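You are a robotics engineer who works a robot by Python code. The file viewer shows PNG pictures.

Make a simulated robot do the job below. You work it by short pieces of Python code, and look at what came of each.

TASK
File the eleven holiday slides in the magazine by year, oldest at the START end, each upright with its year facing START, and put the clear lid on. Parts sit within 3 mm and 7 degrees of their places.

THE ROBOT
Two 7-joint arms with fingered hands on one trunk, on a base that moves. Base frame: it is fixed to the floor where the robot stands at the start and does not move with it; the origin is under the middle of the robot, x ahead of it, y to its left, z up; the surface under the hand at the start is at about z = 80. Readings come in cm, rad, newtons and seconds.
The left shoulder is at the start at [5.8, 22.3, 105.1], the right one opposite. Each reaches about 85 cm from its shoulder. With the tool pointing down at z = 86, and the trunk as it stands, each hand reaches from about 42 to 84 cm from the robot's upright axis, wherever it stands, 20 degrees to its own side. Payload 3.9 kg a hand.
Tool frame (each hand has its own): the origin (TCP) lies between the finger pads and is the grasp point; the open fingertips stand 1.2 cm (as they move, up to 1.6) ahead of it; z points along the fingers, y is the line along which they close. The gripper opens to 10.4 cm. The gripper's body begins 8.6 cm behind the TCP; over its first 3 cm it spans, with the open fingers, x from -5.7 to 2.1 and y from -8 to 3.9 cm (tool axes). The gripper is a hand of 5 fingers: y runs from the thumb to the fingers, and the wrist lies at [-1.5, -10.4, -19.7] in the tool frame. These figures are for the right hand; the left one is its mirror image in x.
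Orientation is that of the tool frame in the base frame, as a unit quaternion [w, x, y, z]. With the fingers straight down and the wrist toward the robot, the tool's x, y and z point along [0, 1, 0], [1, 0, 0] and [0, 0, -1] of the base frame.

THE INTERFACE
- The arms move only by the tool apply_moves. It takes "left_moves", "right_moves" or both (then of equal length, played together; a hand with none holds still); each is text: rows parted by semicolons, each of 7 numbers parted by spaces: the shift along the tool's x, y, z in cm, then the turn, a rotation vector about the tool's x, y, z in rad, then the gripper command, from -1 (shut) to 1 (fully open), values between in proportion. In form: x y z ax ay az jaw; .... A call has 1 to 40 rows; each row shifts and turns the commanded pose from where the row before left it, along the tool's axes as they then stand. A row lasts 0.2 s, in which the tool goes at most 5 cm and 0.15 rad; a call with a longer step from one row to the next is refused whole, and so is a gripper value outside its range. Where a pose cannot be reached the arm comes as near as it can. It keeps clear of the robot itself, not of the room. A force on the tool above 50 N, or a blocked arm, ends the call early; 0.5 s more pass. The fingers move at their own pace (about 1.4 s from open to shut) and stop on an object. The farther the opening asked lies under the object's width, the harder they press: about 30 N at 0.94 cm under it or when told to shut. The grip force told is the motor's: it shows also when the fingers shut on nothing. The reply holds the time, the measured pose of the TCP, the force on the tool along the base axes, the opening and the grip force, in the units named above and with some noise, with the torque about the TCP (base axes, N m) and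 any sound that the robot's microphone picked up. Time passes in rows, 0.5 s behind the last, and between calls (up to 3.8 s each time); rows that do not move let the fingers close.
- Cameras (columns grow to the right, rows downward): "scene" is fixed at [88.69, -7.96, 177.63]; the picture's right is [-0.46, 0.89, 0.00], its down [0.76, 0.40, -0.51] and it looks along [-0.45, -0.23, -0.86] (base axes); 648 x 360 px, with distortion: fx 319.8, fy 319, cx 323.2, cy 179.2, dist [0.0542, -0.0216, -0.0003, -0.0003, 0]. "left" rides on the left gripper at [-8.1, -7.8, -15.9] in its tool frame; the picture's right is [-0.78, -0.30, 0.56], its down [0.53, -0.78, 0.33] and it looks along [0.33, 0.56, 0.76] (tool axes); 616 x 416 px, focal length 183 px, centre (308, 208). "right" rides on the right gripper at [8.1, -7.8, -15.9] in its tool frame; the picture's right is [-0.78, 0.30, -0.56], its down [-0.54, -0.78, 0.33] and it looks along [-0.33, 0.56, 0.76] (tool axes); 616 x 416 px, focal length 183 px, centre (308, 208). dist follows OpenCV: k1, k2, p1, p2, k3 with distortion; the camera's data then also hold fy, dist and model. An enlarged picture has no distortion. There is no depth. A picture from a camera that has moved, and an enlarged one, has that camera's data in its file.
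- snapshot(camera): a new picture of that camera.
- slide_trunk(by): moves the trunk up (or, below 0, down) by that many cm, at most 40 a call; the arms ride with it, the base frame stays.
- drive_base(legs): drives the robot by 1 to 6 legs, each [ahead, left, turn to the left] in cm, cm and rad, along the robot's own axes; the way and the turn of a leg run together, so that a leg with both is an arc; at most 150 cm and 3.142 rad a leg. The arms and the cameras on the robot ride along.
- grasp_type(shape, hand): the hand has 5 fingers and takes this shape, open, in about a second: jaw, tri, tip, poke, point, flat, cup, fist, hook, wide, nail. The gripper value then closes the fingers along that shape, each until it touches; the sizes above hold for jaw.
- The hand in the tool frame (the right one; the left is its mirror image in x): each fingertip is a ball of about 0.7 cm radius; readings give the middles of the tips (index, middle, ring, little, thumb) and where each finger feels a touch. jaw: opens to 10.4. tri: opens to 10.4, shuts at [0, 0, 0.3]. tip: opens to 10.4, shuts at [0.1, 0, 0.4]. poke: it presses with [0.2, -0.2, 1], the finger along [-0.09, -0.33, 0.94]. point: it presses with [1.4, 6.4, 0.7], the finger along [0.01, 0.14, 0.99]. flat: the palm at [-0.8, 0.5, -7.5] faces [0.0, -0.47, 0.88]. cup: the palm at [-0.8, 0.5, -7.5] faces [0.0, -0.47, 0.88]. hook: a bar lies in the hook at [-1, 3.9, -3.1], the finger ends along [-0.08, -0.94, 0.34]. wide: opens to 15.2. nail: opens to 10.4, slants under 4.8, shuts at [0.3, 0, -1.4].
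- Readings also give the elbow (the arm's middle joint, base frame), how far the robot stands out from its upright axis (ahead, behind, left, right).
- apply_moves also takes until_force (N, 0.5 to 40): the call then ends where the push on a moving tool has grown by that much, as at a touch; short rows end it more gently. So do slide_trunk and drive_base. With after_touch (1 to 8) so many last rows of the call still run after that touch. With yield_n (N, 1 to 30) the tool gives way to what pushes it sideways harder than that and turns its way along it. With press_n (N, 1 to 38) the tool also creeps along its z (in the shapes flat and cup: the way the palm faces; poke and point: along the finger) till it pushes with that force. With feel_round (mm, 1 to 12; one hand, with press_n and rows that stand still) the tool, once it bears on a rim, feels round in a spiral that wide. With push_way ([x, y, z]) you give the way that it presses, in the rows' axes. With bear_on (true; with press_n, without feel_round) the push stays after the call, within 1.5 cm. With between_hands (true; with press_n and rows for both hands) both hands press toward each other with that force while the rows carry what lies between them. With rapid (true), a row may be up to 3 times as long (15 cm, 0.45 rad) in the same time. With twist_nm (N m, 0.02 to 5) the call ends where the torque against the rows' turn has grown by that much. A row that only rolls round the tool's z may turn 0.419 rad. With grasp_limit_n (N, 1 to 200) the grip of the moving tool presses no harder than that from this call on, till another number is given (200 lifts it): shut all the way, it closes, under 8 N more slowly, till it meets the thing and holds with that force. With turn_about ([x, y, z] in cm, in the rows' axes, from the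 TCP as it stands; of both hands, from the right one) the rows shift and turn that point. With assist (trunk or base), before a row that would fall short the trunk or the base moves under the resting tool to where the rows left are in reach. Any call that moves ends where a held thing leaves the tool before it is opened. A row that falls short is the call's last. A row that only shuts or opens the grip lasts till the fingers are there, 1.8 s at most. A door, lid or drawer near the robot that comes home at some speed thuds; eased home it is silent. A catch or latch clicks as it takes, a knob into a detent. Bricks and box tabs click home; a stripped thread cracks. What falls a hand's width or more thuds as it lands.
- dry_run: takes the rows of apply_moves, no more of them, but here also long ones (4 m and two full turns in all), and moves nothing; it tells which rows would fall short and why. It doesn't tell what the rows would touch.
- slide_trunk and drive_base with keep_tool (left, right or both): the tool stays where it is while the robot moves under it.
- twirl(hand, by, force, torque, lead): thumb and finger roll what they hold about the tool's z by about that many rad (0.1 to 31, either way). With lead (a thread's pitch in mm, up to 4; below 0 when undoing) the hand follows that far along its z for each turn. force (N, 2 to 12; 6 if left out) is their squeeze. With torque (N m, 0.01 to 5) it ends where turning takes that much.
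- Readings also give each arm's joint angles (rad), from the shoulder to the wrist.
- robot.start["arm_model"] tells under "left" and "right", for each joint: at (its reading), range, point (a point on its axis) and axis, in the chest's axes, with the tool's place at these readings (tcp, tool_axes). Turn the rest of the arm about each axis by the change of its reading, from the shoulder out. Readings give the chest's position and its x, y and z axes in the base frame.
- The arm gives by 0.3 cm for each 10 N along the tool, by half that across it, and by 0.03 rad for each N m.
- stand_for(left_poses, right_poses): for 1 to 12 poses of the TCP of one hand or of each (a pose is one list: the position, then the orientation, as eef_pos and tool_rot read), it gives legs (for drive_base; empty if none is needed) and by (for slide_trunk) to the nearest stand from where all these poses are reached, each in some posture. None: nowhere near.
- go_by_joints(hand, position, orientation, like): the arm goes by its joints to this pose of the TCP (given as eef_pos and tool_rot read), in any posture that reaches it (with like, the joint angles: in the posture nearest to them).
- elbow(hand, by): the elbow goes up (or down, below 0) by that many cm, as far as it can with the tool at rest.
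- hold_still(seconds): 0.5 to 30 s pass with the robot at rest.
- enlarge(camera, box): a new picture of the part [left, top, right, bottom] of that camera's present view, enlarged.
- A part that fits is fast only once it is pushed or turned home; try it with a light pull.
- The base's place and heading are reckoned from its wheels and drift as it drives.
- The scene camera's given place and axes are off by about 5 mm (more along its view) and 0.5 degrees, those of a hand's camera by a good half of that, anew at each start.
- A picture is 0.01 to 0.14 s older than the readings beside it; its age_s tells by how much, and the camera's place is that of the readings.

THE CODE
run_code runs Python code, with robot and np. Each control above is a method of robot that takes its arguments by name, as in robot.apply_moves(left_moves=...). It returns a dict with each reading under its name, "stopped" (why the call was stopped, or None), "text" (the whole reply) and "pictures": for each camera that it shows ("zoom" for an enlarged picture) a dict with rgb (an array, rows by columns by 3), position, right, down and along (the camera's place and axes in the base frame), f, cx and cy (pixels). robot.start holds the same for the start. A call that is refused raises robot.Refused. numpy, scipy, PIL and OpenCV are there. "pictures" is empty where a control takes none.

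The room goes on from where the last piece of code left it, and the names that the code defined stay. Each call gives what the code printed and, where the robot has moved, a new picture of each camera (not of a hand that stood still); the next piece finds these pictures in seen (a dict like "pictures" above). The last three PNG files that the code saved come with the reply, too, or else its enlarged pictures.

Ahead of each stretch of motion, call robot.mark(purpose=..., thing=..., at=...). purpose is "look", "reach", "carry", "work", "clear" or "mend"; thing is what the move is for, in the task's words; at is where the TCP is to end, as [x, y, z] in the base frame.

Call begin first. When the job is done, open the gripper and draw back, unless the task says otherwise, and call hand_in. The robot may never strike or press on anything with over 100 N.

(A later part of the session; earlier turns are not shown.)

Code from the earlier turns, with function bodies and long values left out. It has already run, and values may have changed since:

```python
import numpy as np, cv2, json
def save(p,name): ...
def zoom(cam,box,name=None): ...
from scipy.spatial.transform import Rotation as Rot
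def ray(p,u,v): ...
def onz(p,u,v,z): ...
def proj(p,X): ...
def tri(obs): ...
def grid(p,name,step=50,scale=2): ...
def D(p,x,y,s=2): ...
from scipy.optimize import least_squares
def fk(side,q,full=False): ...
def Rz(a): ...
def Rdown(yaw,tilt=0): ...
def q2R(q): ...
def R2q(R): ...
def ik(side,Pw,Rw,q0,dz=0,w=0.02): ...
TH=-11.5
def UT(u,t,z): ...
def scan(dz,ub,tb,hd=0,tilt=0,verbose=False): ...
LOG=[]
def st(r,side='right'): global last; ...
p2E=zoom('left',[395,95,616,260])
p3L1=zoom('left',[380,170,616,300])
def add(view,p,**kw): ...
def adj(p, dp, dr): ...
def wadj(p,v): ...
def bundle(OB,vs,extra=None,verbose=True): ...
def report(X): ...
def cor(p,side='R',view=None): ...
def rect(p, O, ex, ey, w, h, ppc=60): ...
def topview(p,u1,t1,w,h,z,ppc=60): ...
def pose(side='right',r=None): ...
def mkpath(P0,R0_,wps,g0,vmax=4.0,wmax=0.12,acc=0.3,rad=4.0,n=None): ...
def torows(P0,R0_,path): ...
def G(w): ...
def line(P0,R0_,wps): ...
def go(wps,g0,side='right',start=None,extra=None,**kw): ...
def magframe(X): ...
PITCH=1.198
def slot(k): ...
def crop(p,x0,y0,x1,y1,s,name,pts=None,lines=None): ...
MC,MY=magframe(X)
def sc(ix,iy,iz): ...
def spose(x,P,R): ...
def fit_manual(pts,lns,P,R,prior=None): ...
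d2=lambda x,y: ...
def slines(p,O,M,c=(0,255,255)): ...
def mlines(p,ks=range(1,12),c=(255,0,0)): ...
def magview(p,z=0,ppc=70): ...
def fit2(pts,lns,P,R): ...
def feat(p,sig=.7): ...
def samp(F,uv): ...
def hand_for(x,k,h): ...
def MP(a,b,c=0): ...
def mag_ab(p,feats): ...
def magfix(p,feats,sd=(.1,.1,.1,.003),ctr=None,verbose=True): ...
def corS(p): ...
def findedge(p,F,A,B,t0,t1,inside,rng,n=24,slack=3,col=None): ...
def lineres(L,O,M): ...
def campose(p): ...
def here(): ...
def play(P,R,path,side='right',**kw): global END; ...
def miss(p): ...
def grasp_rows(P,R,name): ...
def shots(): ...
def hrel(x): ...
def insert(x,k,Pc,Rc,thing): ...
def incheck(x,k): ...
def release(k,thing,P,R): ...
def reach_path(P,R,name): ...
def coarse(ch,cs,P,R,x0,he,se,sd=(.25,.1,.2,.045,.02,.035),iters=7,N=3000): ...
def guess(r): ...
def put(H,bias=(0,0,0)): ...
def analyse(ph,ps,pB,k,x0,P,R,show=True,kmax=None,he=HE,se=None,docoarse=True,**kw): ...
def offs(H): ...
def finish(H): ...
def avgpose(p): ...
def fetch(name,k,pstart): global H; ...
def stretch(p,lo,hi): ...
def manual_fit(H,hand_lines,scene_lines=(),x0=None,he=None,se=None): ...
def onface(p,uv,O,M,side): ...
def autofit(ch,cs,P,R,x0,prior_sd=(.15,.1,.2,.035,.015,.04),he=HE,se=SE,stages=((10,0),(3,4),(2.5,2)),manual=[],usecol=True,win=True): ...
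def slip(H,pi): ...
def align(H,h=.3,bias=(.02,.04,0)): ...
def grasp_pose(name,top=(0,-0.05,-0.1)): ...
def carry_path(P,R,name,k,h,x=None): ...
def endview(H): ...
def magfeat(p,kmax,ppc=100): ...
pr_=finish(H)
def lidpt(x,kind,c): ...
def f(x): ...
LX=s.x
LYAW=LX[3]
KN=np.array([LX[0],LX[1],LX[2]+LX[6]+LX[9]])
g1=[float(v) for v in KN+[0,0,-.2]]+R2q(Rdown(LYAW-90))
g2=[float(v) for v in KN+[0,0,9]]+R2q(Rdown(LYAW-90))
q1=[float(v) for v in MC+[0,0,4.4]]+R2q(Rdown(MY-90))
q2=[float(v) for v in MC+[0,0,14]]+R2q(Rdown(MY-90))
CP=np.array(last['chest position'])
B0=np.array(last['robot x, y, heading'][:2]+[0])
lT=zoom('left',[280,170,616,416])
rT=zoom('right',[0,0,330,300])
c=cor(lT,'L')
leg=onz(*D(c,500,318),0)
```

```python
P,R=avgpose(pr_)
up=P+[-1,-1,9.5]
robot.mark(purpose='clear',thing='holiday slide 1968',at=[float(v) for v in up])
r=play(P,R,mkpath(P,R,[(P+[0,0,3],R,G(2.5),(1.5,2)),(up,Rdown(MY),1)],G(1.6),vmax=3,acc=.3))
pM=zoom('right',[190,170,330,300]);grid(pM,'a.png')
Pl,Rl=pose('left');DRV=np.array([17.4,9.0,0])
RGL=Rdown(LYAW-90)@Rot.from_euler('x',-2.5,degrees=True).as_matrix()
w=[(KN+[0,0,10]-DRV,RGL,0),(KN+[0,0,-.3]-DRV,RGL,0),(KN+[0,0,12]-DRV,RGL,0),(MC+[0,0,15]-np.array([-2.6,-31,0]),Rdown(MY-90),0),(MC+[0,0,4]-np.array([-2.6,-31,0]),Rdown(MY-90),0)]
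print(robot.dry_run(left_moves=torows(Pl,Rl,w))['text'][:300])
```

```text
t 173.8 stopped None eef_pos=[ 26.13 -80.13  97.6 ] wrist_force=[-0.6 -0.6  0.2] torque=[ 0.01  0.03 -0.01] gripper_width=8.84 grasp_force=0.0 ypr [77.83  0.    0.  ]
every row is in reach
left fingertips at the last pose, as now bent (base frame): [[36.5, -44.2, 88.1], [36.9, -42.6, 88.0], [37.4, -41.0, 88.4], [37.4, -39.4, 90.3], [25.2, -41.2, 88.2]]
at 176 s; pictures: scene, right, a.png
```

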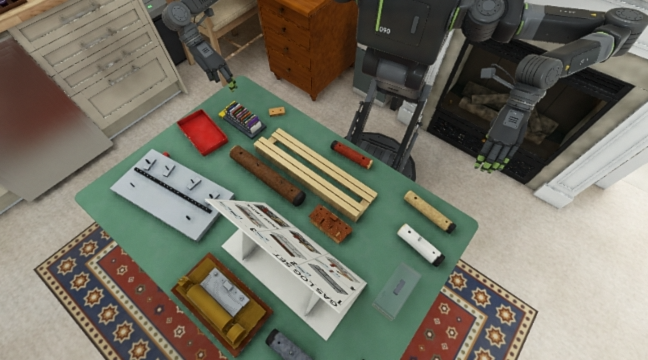

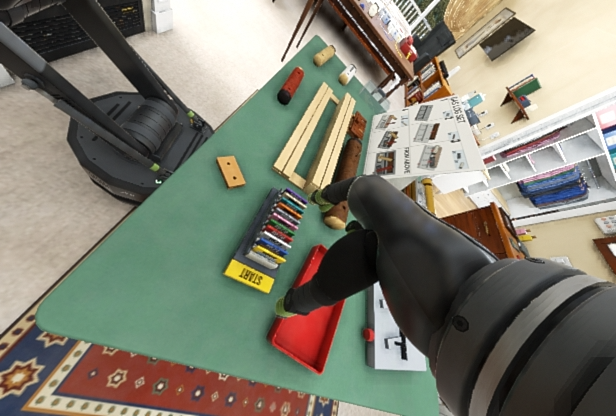

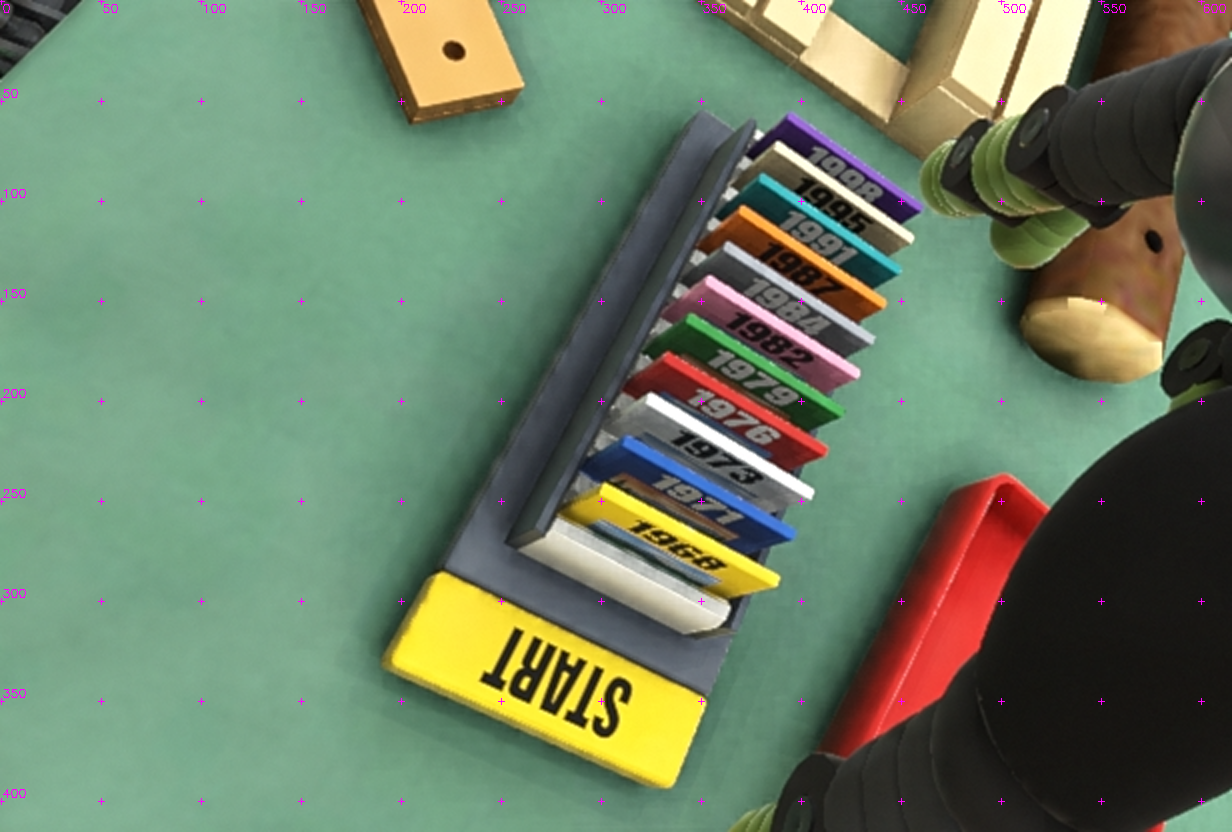

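```python
robot.mark(purpose='reach',thing='clear lid',at=[float(v) for v in KN+[0,0,-.2]])
r=robot.grasp_type(shape='tri',hand='left')
r=robot.drive_base(legs=[[17.4,9.0,0]]);st(r,'left');print(r['robot x, y, heading'],r['text'].splitlines()[-1])
if not r['stopped']:
    Pl,Rl=pose('left');tgt=KN+[0,0,3.2]
    path=mkpath(Pl,Rl,[(tgt+[0,0,6],RGL,G(4.0),(12,4)),(tgt,RGL,G(4.0))],1,vmax=3.5,wmax=.14,acc=.25)
    r=play(Pl,Rl,path+[path[-1]],side='left');print(tgt,r['left_fingertips'],r['left_joint angles'])
    l1=zoom('left',[255,160,425,330]);grid(stretch(l1,30,200),'a.png')
    s1=zoom('scene',[362,258,432,322]);grid(s1,'b.png')
```

```text
t 179.8 stopped None eef_pos=[ 39.14  17.26 104.11] wrist_force=[-0.4  0.6  0. ] torque=[-0.01 -0.01  0.  ] gripper_width=10.23 grasp_force=0.0 ypr [-0.16  0.08 -0.24]
[6.8, -20.12, 0.001] chest axes: [[0.9999, -0.0032, -0.017], [0.0031, 1.0, -0.0052], [0.017, 0.0052, 0.9998]]
t 184.2 stopped None eef_pos=[61.8   1.58 90.65] wrist_force=[ 0.6 -0.6  0.2] torque=[ 0.04 -0.03  0.02] gripper_width=4.02 grasp_force=0.0 ypr [-101.95   -2.53    0.03]
[61.837  1.419 90.635] [[-0.74, 2.67, 0.45], [0.9, 2.73, 0.32], [2.52, -0.69, -5.57], [3.64, -0.78, -6.21], [0.03, -2.79, 0.26]] [1.248, 0.506, -1.11, 0.787, 1.843, -1.557, -1.569]
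at 186 s; pictures: scene, right, left, a.png, b.png
```

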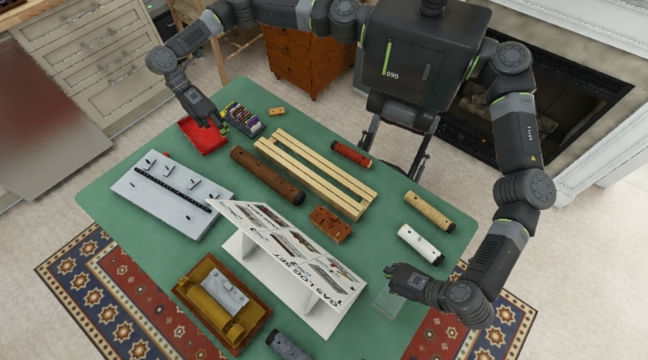

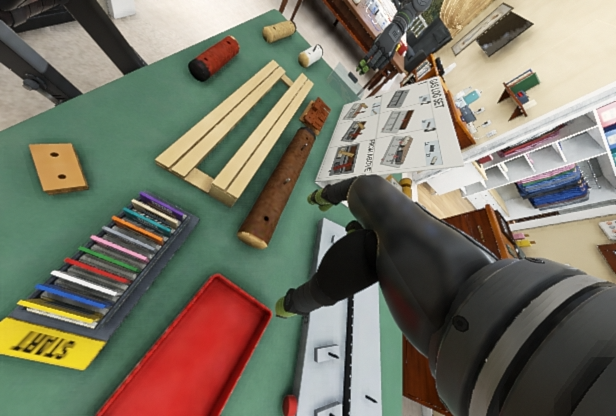

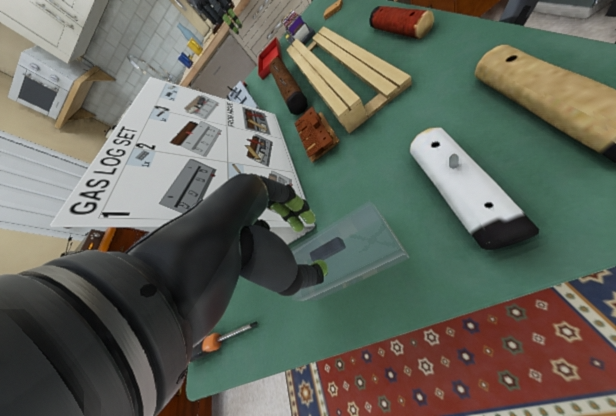

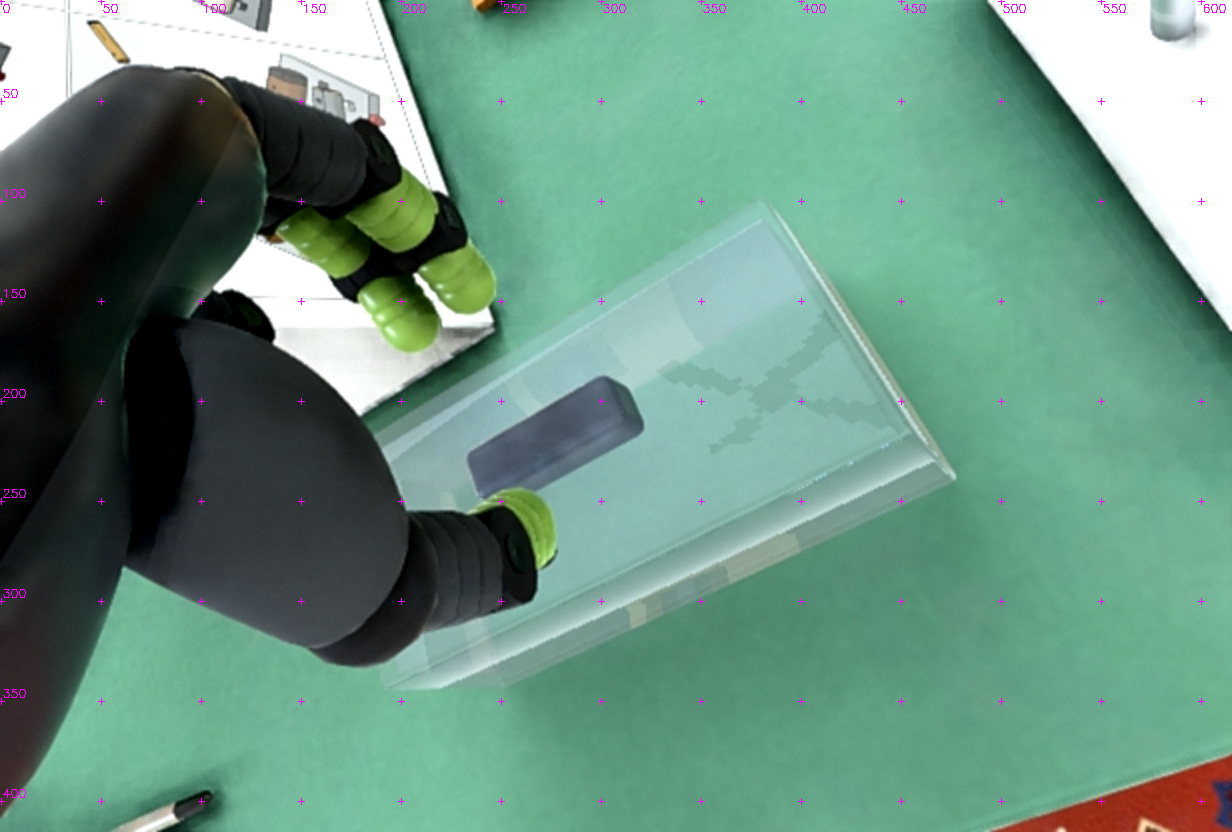

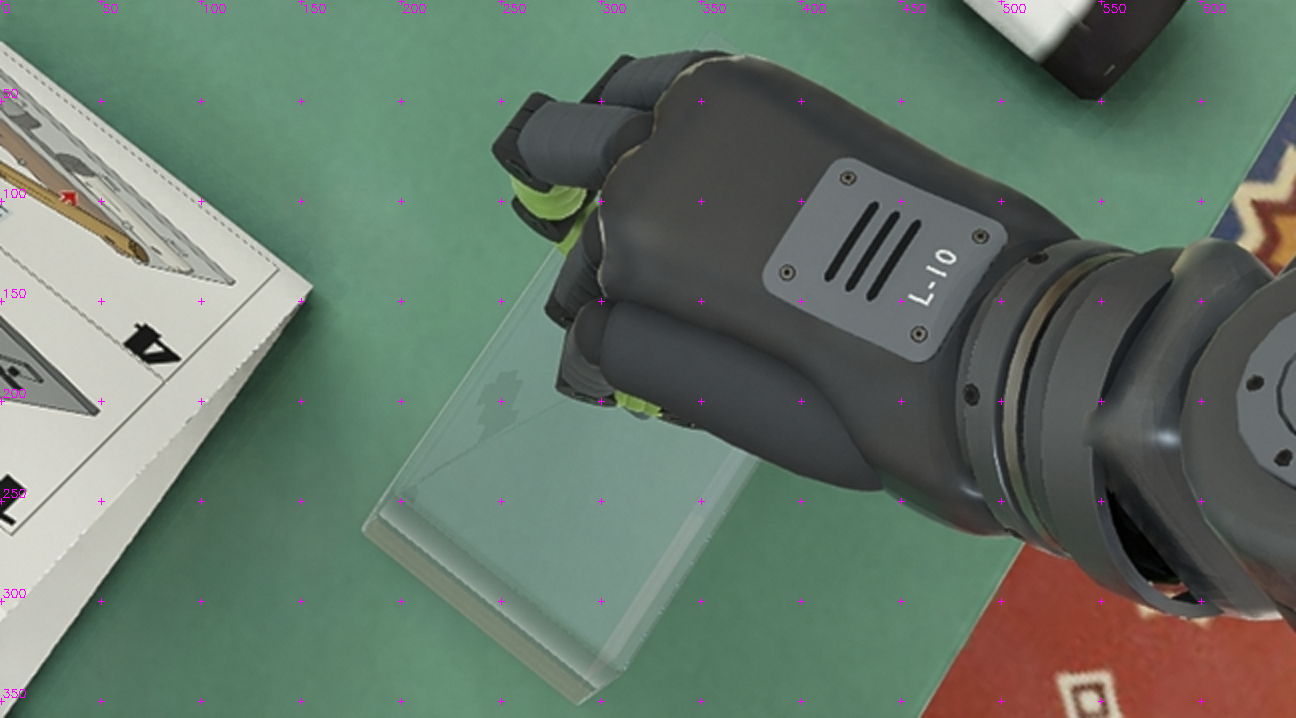

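```python
c1=cor(l1,'L')
LO1=[('b',(-1,-1,1),764,200),('b',(-1,1,1),912,432),('b',(-1,1,0),957,477),('b',(1,1,0),503,685),('b',(1,1,1),383,686),('k',(-1,-1,1),603,373),('k',(1,-1,1),465,455),('k',(-1,1,0),646,428)]
def f(v):
    x=LX.copy();x[:4]+=v
    return np.ravel([proj(c1,lidpt(x,k,c))[0]-d2(a,b) for k,c,a,b in LO1])
s=least_squares(f,np.zeros(4));print(s.x,s.fun.round(1));LV=s.x
x=LX.copy();x[:4]+=LV
Pl,Rl=pose('left');print('knob top in tool',Rl.T@(KN+LV[:3]-Pl))
C=np.stack([l1['right'],l1['down'],l1['along']],1);print(Rl.T@(l1['position']-Pl))
for p,r_ in((robot.start['pictures']['left'],robot.start),(p2E,LOG[0]),(p3L1,LOG[1]),(l1,last)):
    P_,R_=pose('left',r_);C=np.stack([p['right'],p['down'],p['along']],1);print(R_.T@(p['position']-P_),np.degrees(Rot.from_matrix(R_.T@C).as_rotvec()))
print(proj(c1,Pl+np.array(last['left_fingertips'])@Rl.T)*2+.5)
```

```text
[-0.047  0.058  0.043 -0.096] [-0.7 -1.6 -0.4 -0.1 -0.2  1.3  0.5  0.5  0.3  0.3 -1.  -0.1  1.3 -2.7  0.4  2.4]
knob top in tool [ 0.01  -0.037  3.173]
[ -8.167  -7.617 -15.797]
[ -8.224  -7.987 -15.756] [ -38.568  -38.455 -143.651]
[ -8.236  -7.985 -15.766] [ -38.586  -38.372 -143.659]
[ -8.26   -7.925 -15.832] [ -38.561  -38.518 -143.645]
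[ -8.167  -7.617 -15.797] [ -38.605  -38.467 -143.848]
[[469.302 295.503]
 [411.214 327.185]
 [186.368 453.158]
 [112.434 482.159]
 [515.954 537.239]]
at 186 s; pictures: none, as the robot has not moved
```

```python
MPL=np.array([-8.222,-7.9,-15.79]);MRL=Rot.from_rotvec(np.radians([-38.58,-38.453,-143.69])).as_matrix()
def camposeL(p):
    C=np.stack([p['right'],p['down'],p['along']],1);U,_,Vt=np.linalg.svd(C);R=U@Vt@MRL.T
    return np.array(p['position'])-R@MPL,R
Pl,Rl=camposeL(l1)
tgt=KN+LV[:3]+[0,0,-.12]+RGL@[0,.08,0]
robot.mark(purpose='reach',thing='clear lid',at=[float(v) for v in tgt])
path=mkpath(Pl,Rl,[(tgt,RGL,G(3.0))],G(4),vmax=1.2,acc=.4)+[(tgt,RGL,-1)]*2
r=play(Pl,Rl,path,side='left',grasp_limit_n=20);print(r['left_fingertips'],r['left_touch'],r.get('left_mean force'))
l2=zoom('left',[255,160,425,330]);grid(stretch(l2,30,200),'a.png')
s2=zoom('scene',[362,258,432,322]);grid(stretch(s2,60,190),'b.png')
```

```text
t 189.8 stopped None eef_pos=[61.66  1.62 87.22] wrist_force=[0.1 0.7 0.2] torque=[ 0.03 -0.02  0.03] gripper_width=0.82 grasp_force=20.5 ypr [-101.95   -2.53    0.03]
[[-0.91, 1.2, 0.41], [0.85, 1.23, 0.38], [2.47, -0.72, -5.94], [3.63, -0.82, -6.57], [0.0, -1.03, 0.26]] [[-0.88, 0.78, 0.32], [0.81, 0.73, 0.42], None, None, [-0.04, -0.71, 0.34]] [0.23, -0.01, 0.3]
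at 192 s; pictures: scene, left, a.png, b.png
```

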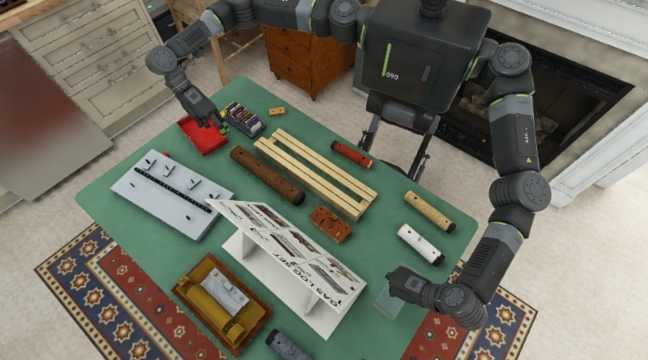

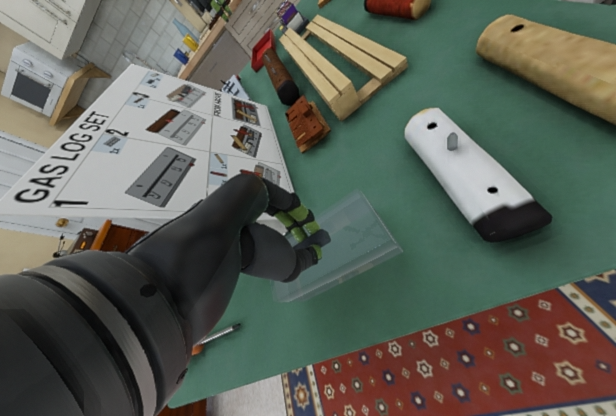

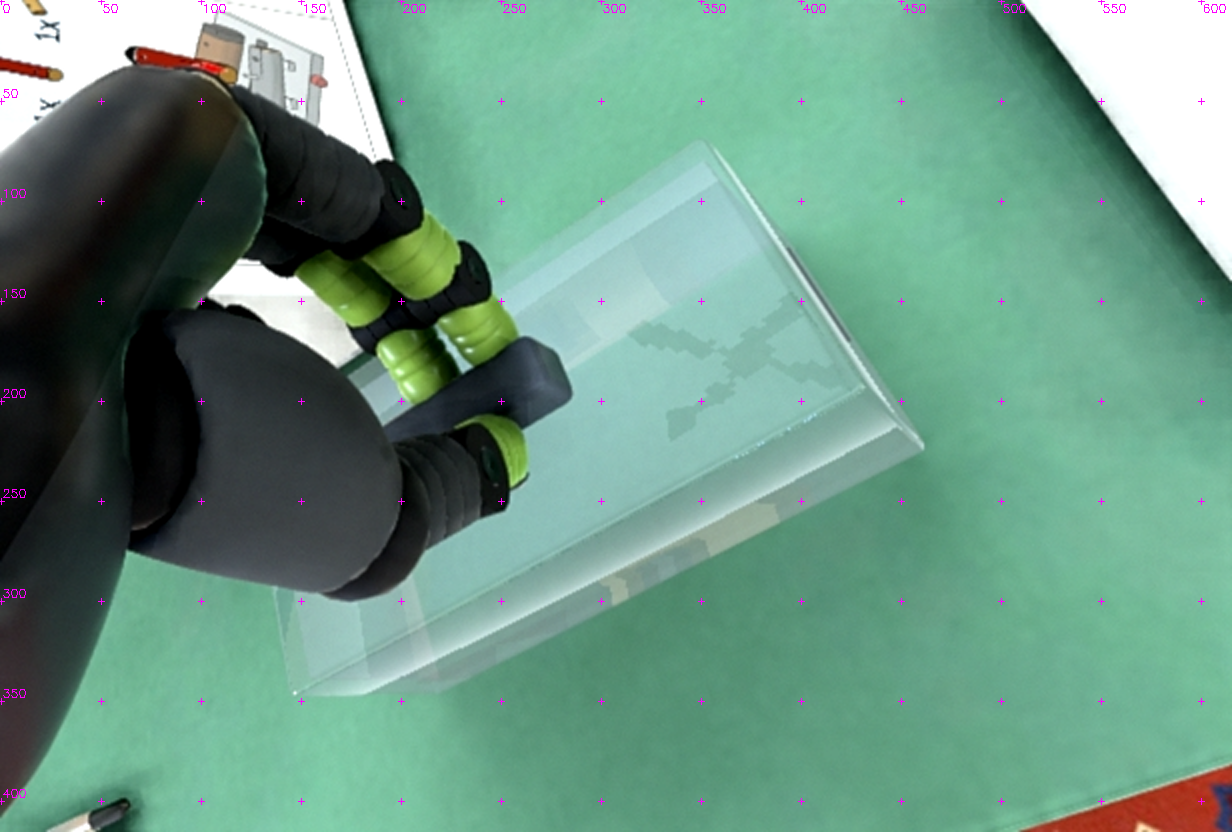

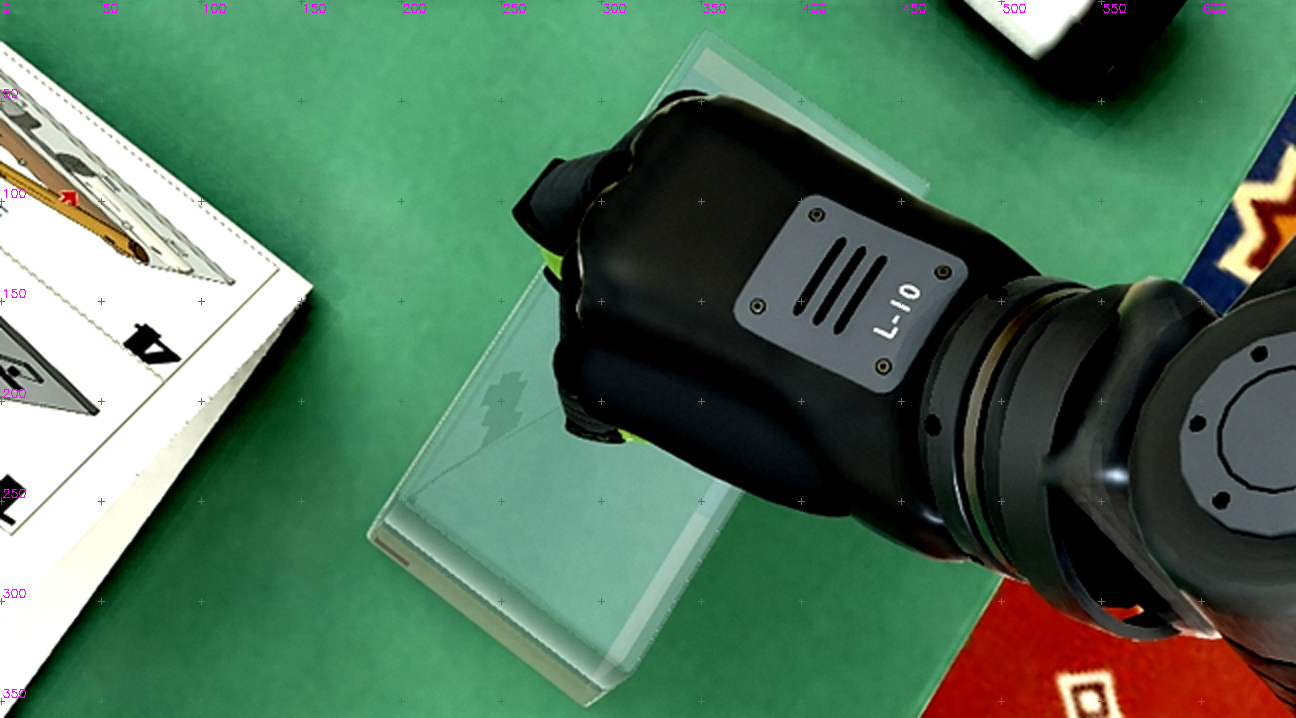

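```python
Pl,Rl=pose('left');Bn=np.array(last['robot x, y, heading'][:2]+[0]);BT=np.array([-14,-60,0.])
RPL=Rdown(MY-90)@Rot.from_euler('x',-2.5,degrees=True).as_matrix()
carry=MC+(Bn-BT);carry[2]=98.0
via=UT(53,9,99)
path=mkpath(Pl,Rl,[(Pl+[0,0,5],Rl,-1,(2,2)),(via,Rz(12)@Rl,-1,(5,8)),(carry,RPL,-1)],-1,vmax=3.2,wmax=.11,acc=.2)
d=robot.dry_run(left_moves=torows(Pl,Rl,path));print(len(path),d['text'][:22])
robot.mark(purpose='carry',thing='clear lid',at=[float(v) for v in MC+[0,0,4.4]])
if d['text'].startswith('every'):
    r=play(Pl,Rl,path,side='left');print(r['left_fingertips'],r['left_touch'],r['left_joint angles'])
    l3=zoom('left',[255,160,425,330]);grid(stretch(l3,30,200),'a.png')
    sE=zoom('scene',[210,85,290,145])
```

```text
22 every row is in reach

t 199.8 stopped None eef_pos=[ 49.62 -33.71  97.72] wrist_force=[-0.7 -0.2 -1.8] torque=[0.   0.01 0.03] gripper_width=0.87 grasp_force=20.0 ypr [-12.02  -2.27   0.08]
[[-0.96, 1.08, 0.31], [0.85, 1.23, 0.38], [2.58, -0.45, -6.58], [3.69, -0.63, -7.2], [-0.01, -1.16, 0.34]] [[-0.9, 0.72, 0.39], [0.88, 0.65, 0.41], None, None, [-0.03, -0.66, 0.3]] [1.299, -0.026, -1.381, 1.672, 0.611, -1.658, 1.321]
at 202 s; pictures: scene, left, a.png
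```

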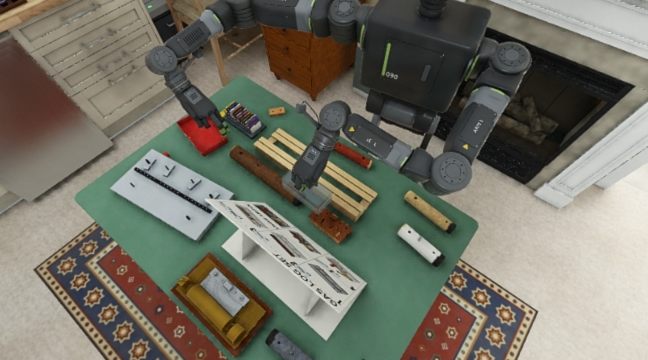

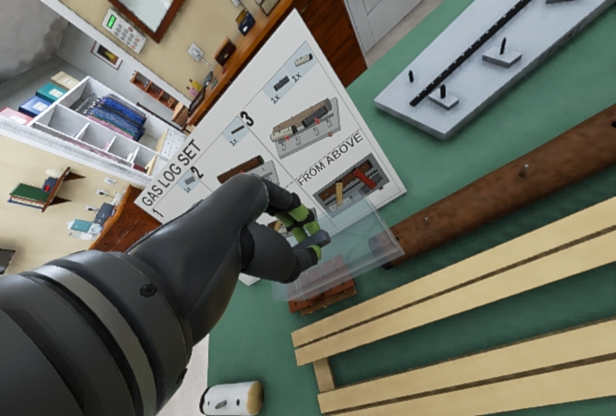

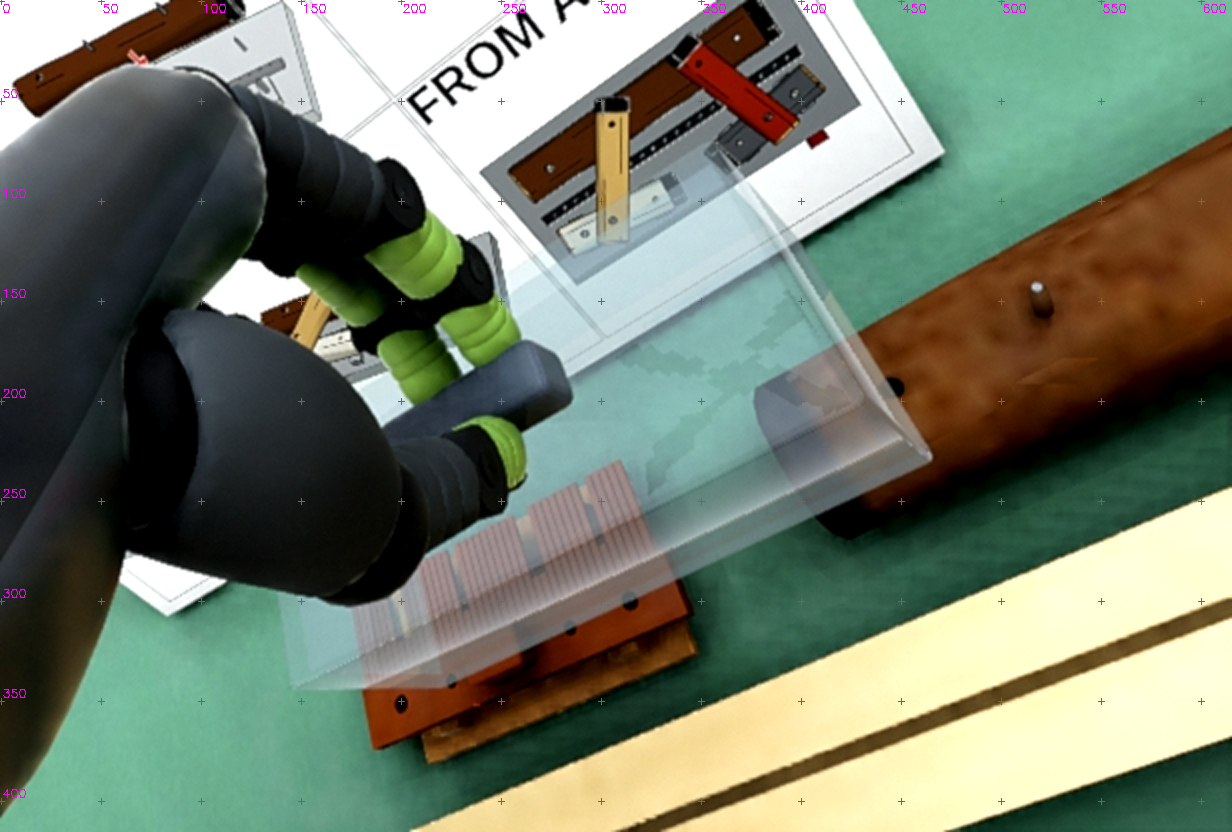

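```python
BT=np.array([-15.2,-58.8,0.]);dv=BT-Bn
r=robot.drive_base(legs=[[float(dv[0]),float(dv[1]),0]]);st(r,'left');st(r);print(r['robot x, y, heading'],r['left_touch'])
l4=zoom('left',[255,160,425,330]);grid(stretch(l4,30,200),'a.png')
s4=zoom('scene',[205,80,285,140]);grid(stretch(s4,40,200),'b.png')
pc=proj(cor(robot.snapshot(camera='right')['pictures']['right']),MC+[0,0,4])[0].astype(int);print(pc)
r4=zoom('right',[int(pc[0])-52,int(pc[1])-40,int(pc[0])+52,int(pc[1])+40]);grid(stretch(r4,40,200),'c.png')
```

```text
t 207.1 stopped None eef_pos=[ 28.06 -71.61  97.92] wrist_force=[ 0.2 -0.3  0.1] torque=[ 0.01 -0.03  0.03] gripper_width=0.82 grasp_force=20.5 ypr [-12.03  -2.4    0.42]
t 207.1 stopped None eef_pos=[  22.38 -108.6    97.48] wrist_force=[-0.5  0.5  0.1] torque=[-0.01  0.02 -0.03] gripper_width=9.72 grasp_force=0.0 ypr [77.83 -0.35 -0.08]
[-14.68, -57.83, -0.005] [[-0.94, 0.72, 0.26], [0.83, 0.74, 0.38], None, None, [-0.03, -0.72, 0.29]]
[323 120]
at 211 s; pictures: scene, right, left, a.png, b.png, c.png
```

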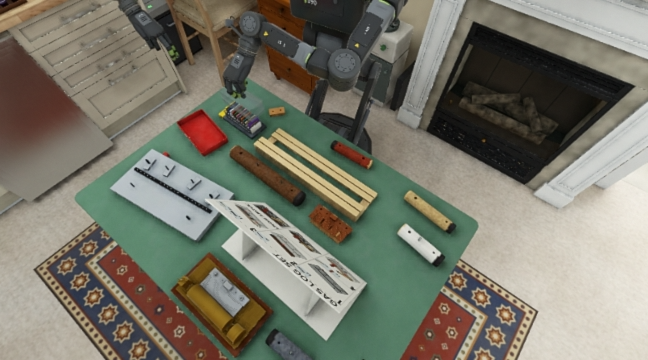

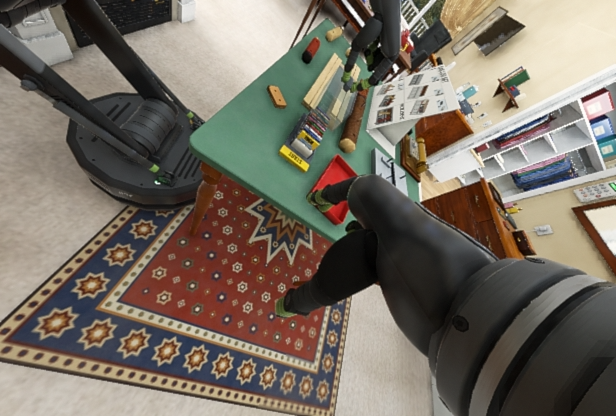

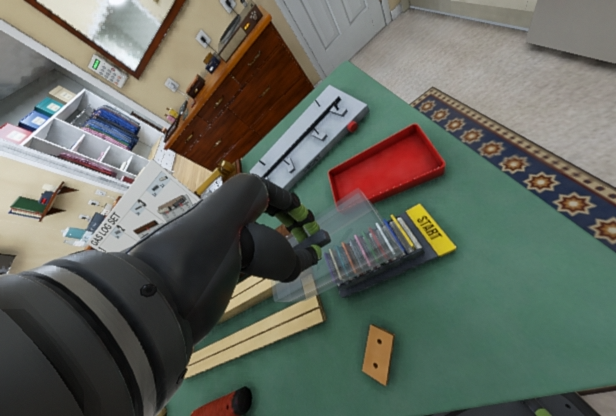

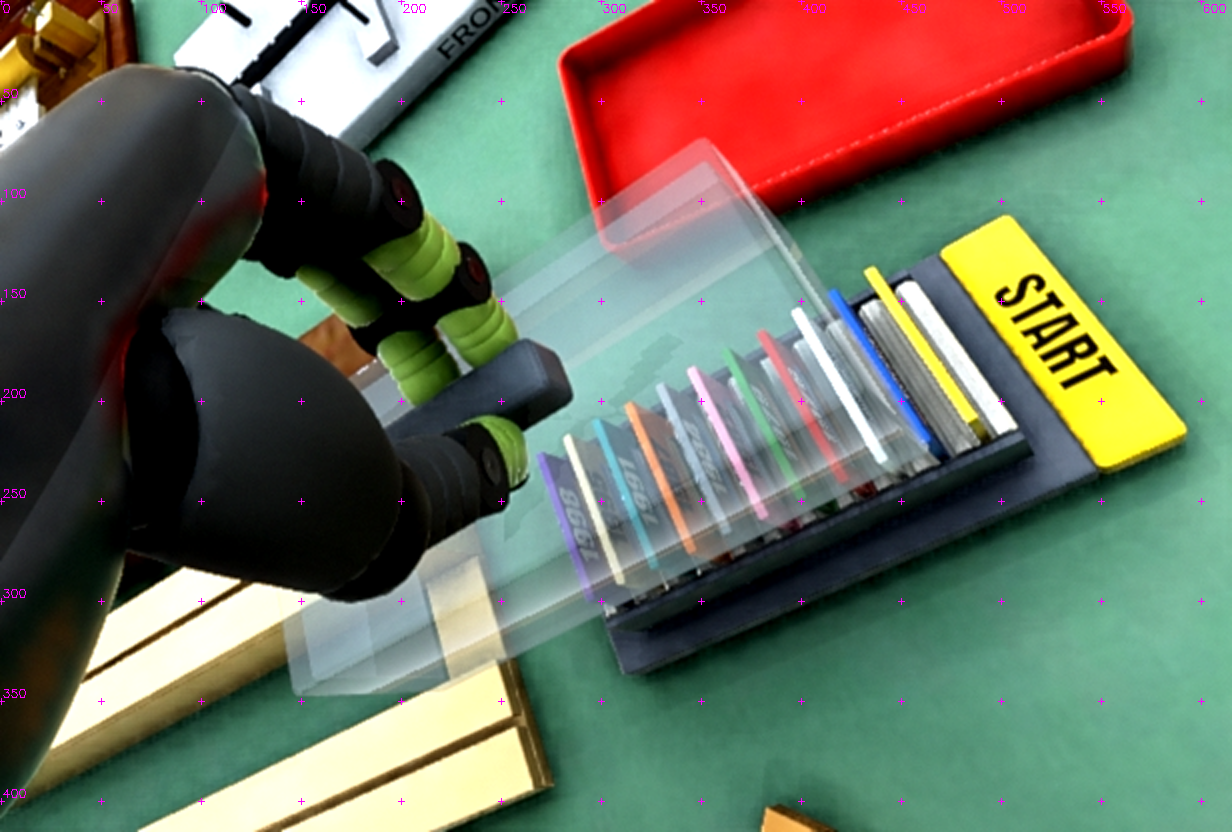

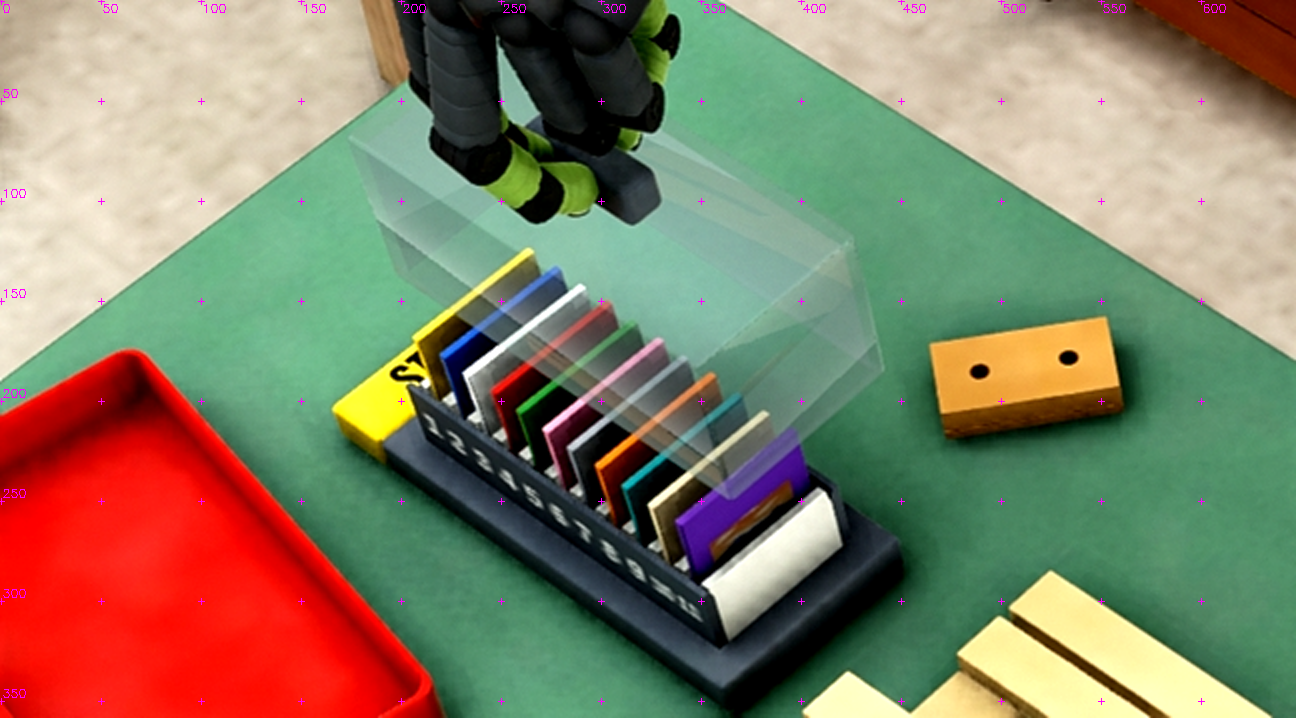

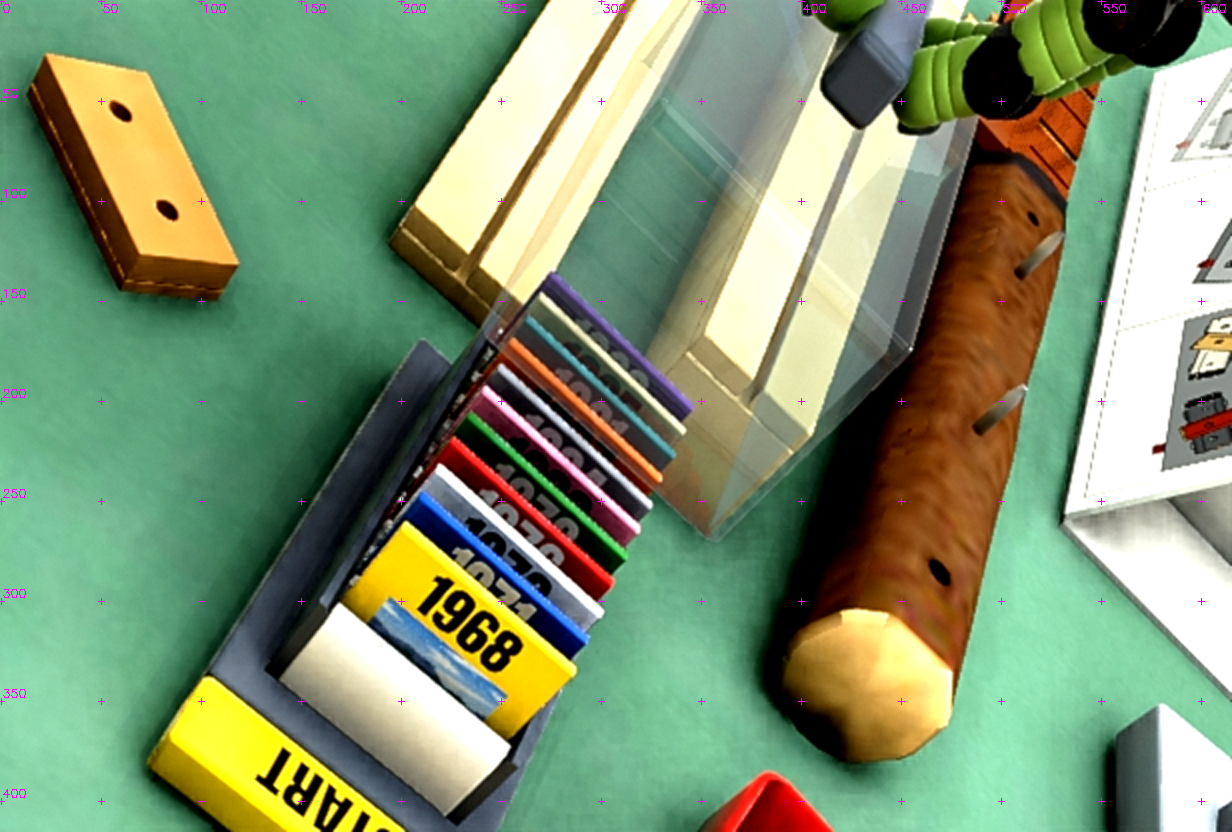

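```python
LM0={'y_f':(-5*PITCH,-2.47,2.43),'y_n':(-5*PITCH,2.47,2.43),'p_f':(5*PITCH,-2.47,2.43),'p_n':(5*PITCH,2.47,2.43),'b_f':(-4*PITCH,-2.47,2.43),'b_n':(-4*PITCH,2.47,2.43),
'pl_f':(-10.4,-4,-2.6),'pl_n':(-10.4,4,-2.6),'w_nS':(-6.87,2.95,0),'w_nE':(6.87,2.95,0),'w_fS':(-6.87,-2.95,0),'w_fE':(6.87,-2.95,0),'bs_nE':(7.9,4,-2.6)}
LSD={k:(.1,.07,.04) if k[0] in 'ypb' and len(k)==3 else (.04,.04,.04) if k[0]=='w' else (.5,.3,.15) for k in LM0}
views={'S':corS(s4),'M':cor(pM),'L':cor(l4,'L'),'R':cor(r4)}
MO={'L':dict(y_f=(870,268),y_n=(980,424),p_f=(541,455),p_n=(591,598),b_f=(836,291),b_n=(936,445),pl_f=(1008,212),pl_n=(1190,430),w_nS=(1021,432),w_nE=(606,621),bs_nE=(624,671)),
'S':dict(y_f=(417,336),y_n=(530,249),p_f=(679,521),p_n=(794,431),b_f=(443,355),b_n=(558,268),pl_f=(330,408),w_fS=(407,386),w_fE=(700,594),w_nE=(835,485),bs_nE=(903,540)),
'R':dict(y_n=(405,524),y_f=(573,670),p_n=(551,274),p_f=(690,412),b_n=(422,494),b_f=(587,641),pl_n=(150,752),w_nS=(320,602),w_fS=(522,760),bs_nE=(423,338)),
'M':dict(y_n=(607,484),y_f=(779,582),p_n=(790,114),p_f=(921,208),b_n=(625,438),b_f=(794,536),pl_n=(386,656),pl_f=(672,789),w_nS=(540,536),w_nE=(750,119),bs_nE=(700,109))}
LIDO={'L':[((-1,-1,1),704,137),((-1,1,1),866,384),((-1,1,0),927,452),((1,1,1),294,693),((1,1,0),440,693)],
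'S':[((-1,-1,1),349,136),((1,1,1),852,238),((1,1,0),885,369),((1,-1,0),728,500),((-1,-1,0),399,278)],
'R':[((-1,-1,1),912,349),((-1,-1,0),712,543),((-1,1,1),663,98)]}
def lidP(y,c): return MP(*(y[:3]+Rot.from_rotvec(y[3:6]).as_matrix()@(np.array(c)*[y[6]/2,y[7]/2,y[8]])))
def joint(views,MO,LIDO,y0,LM,LSD,dsd=.1,vsd=None):
    names=list(LM);vs=[v for v in views if v!='S'];n=len(names)
    def un(x): return dict(zip(names,x[9:9+3*n].reshape(-1,3))),dict(zip(vs,x[9+3*n:].reshape(-1,6)))
    def f(x):
        Lm,V=un(x);res=[];cam={v:(wadj(views[v],V[v]) if v!='S' else views[v]) for v in views}
        for v in MO:
            for k,uv in MO[v].items(): res+=list((proj(cam[v],MP(*Lm[k]))[0]-d2(*uv))/.8)
        for v in LIDO:
            for c,a,b in LIDO[v]: res+=list((proj(cam[v],lidP(x[:9],c))[0]-d2(a,b))/1.)
        for k in names: res+=list((Lm[k]-LM[k])/LSD[k])
        for v in vs: res+=list(V[v]/([.1,.1,.1,.002,.002,.002] if v=='M' else (vsd or [.7,.7,.2,.004,.004,.01])))
        return np.r_[res,(x[6:9]-y0[6:9])/dsd]
    s=least_squares(f,np.r_[y0,np.ravel([LM[k] for k in names]),np.zeros(6*len(vs))],loss='soft_l1',f_scale=1.5,x_scale='jac')
    Lm,V=un(s.x);i=0
    for v in MO: m=2*len(MO[v]);print(v,'mag res',(s.fun[i:i+m]*.8).round(1));i+=m
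    for v in LIDO: m=2*len(LIDO[v]);print(v,'lid res',s.fun[i:i+m].round(1));i+=m
    for v in V: print(v,V[v][:3],np.degrees(V[v][3:]))
    y=s.x[:9];print('lid rim centre (a,b,c)',y[:3],'rot',np.degrees(y[3:6]),'dims',y[6:])
    return y,Lm,V
Y,LM1,V1=joint(views,MO,LIDO,np.r_[2,0,6.5,0,0,0,14.33,6.49,5.82],LM0,LSD)
print({k:v.round(2) for k,v in LM1.items()})
```

```text
L mag res [ 0.6 -0.  -3.5 -3.1  0.1 -0.8 -0.   0.5 -0.6 -0.7 -3.2 -2.1  0.6 -0.2 -0.5  2.1  1.5  1.   1.1  3.1  0.2  1.9]
S mag res [-0.5  0.9  0.8  0.5  0.   0.7 -0.  -0.3 -0.5  0.2  0.3 -0.4  0.3  0.1  0.1  0.2  0.8  1.5  0.5  0.6 -1.5  0.1]
R mag res [-0.4 -0.5  0.3  0.3  0.3  0.1  0.4 -1.2 -1.5 -0.3 -0.7 -0.   1.8 -0.4  0.8  0.5 -0.6  1.7 -0.4  0.4]
M mag res [-1.3  0.7 -0.3 -1.2  0.3  0.3 -0.2  0.4  0.1  0.5  0.1 -0.4 -0.7  3.6  0.5 -0.1 -0.2 -4.2  0.8  0.2  1.2 -0.6]
L lid res [ 0.1 -0.5  0.   2.6  0.3 -1.  -0.2 -0.1  0.5 -1.5]
S lid res [-0.7  1.1  0.2 -2.5 -0.3  0.6  1.9  0.3  0.6 -0.4]
R lid res [-0.6  0.3  0.4 -0.3  0.6 -0.3]
M [-0.067 -0.054  0.03 ] [ 0.005  0.009 -0.064]
L [0.465 0.148 0.049] [0.016 0.248 0.044]
R [ 0.656  0.048 -0.035] [ 0.016 -0.047  0.344]
lid rim centre (a,b,c) [2.346 0.504 6.341] rot [0.336 0.169 0.905] dims [14.345  6.508  5.779]
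{'y_f': array([-6.06, -2.43,  2.45]), 'y_n': array([-6.04,  2.51,  2.45]), 'p_f': array([ 5.93, -2.4 ,  2.41]), 'p_n': array([6.  , 2.48, 2.42]), 'b_f': array([-4.87, -2.4 ,  2.43]), 'b_n': array([-4.83,  2.56,  2.42]), 'pl_f': array([-10.54,  -3.96,  -2.64]), 'pl_n': array([-10.52,   4.  ,  -3.34]), 'w_nS': array([-6.89,  2.88,  0.  ]), 'w_nE': array([6.85, 2.92, 0.02]), 'w_fS': array([-6.83, -2.94,  0.1 ]), 'w_fE': array([ 6.82, -2.95,  0.03]), 'bs_nE': array([ 8.08,  3.98, -2.65])}
at 211 s; pictures: none, as the robot has not moved
```

```python
def lid_target(Y,P,R,c,ab=(0,0)):
    Rm=Rz(MY);dR=Rm@Rot.from_rotvec(Y[3:6]).as_matrix().T@Rm.T
    return MP(ab[0],ab[1],c)+dR@(P-MP(*Y[:3])),dR@R
Pl,Rl=pose('left');Pl=Pl+[.55,.1,0]
P1,R1=lid_target(Y,Pl,Rl,4.2);P2,R2=lid_target(Y,Pl,Rl,.55)
robot.mark(purpose='carry',thing='clear lid',at=[float(v) for v in lid_target(Y,Pl,Rl,-2.6)[0]-[.55,.1,0]])
path=mkpath(Pl,Rl,[(P1,R1,-1,(1.5,.8)),(P2,R2,-1)],-1,vmax=.8,wmax=.05,acc=.4)
r=play(Pl,Rl,path+[path[-1]],side='left',until_force=3);print(r['left_touch'])
def lidshots():
    return zoom('left',[270,175,430,320]),zoom('scene',[205,80,285,140]),zoom('right',[271,90,365,165])
l5,s5,r5=lidshots()
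grid(stretch(l5,20,190),'a.png');grid(stretch(s5,30,190),'b.png');grid(stretch(r5,30,190),'c.png')
```

```text
t 215.7 stopped None eef_pos=[ 28.01 -73.82  92.13] wrist_force=[ 0.2 -0.3 -0.8] torque=[ 0.02  0.02 -0.03] gripper_width=0.78 grasp_force=20.2 ypr [-13.08  -2.41   0.28]
[[-0.85, 0.69, 0.27], [0.84, 0.72, 0.3], None, None, [-0.01, -0.75, 0.31]]
at 217 s; pictures: scene, left, a.png, b.png, c.png
```

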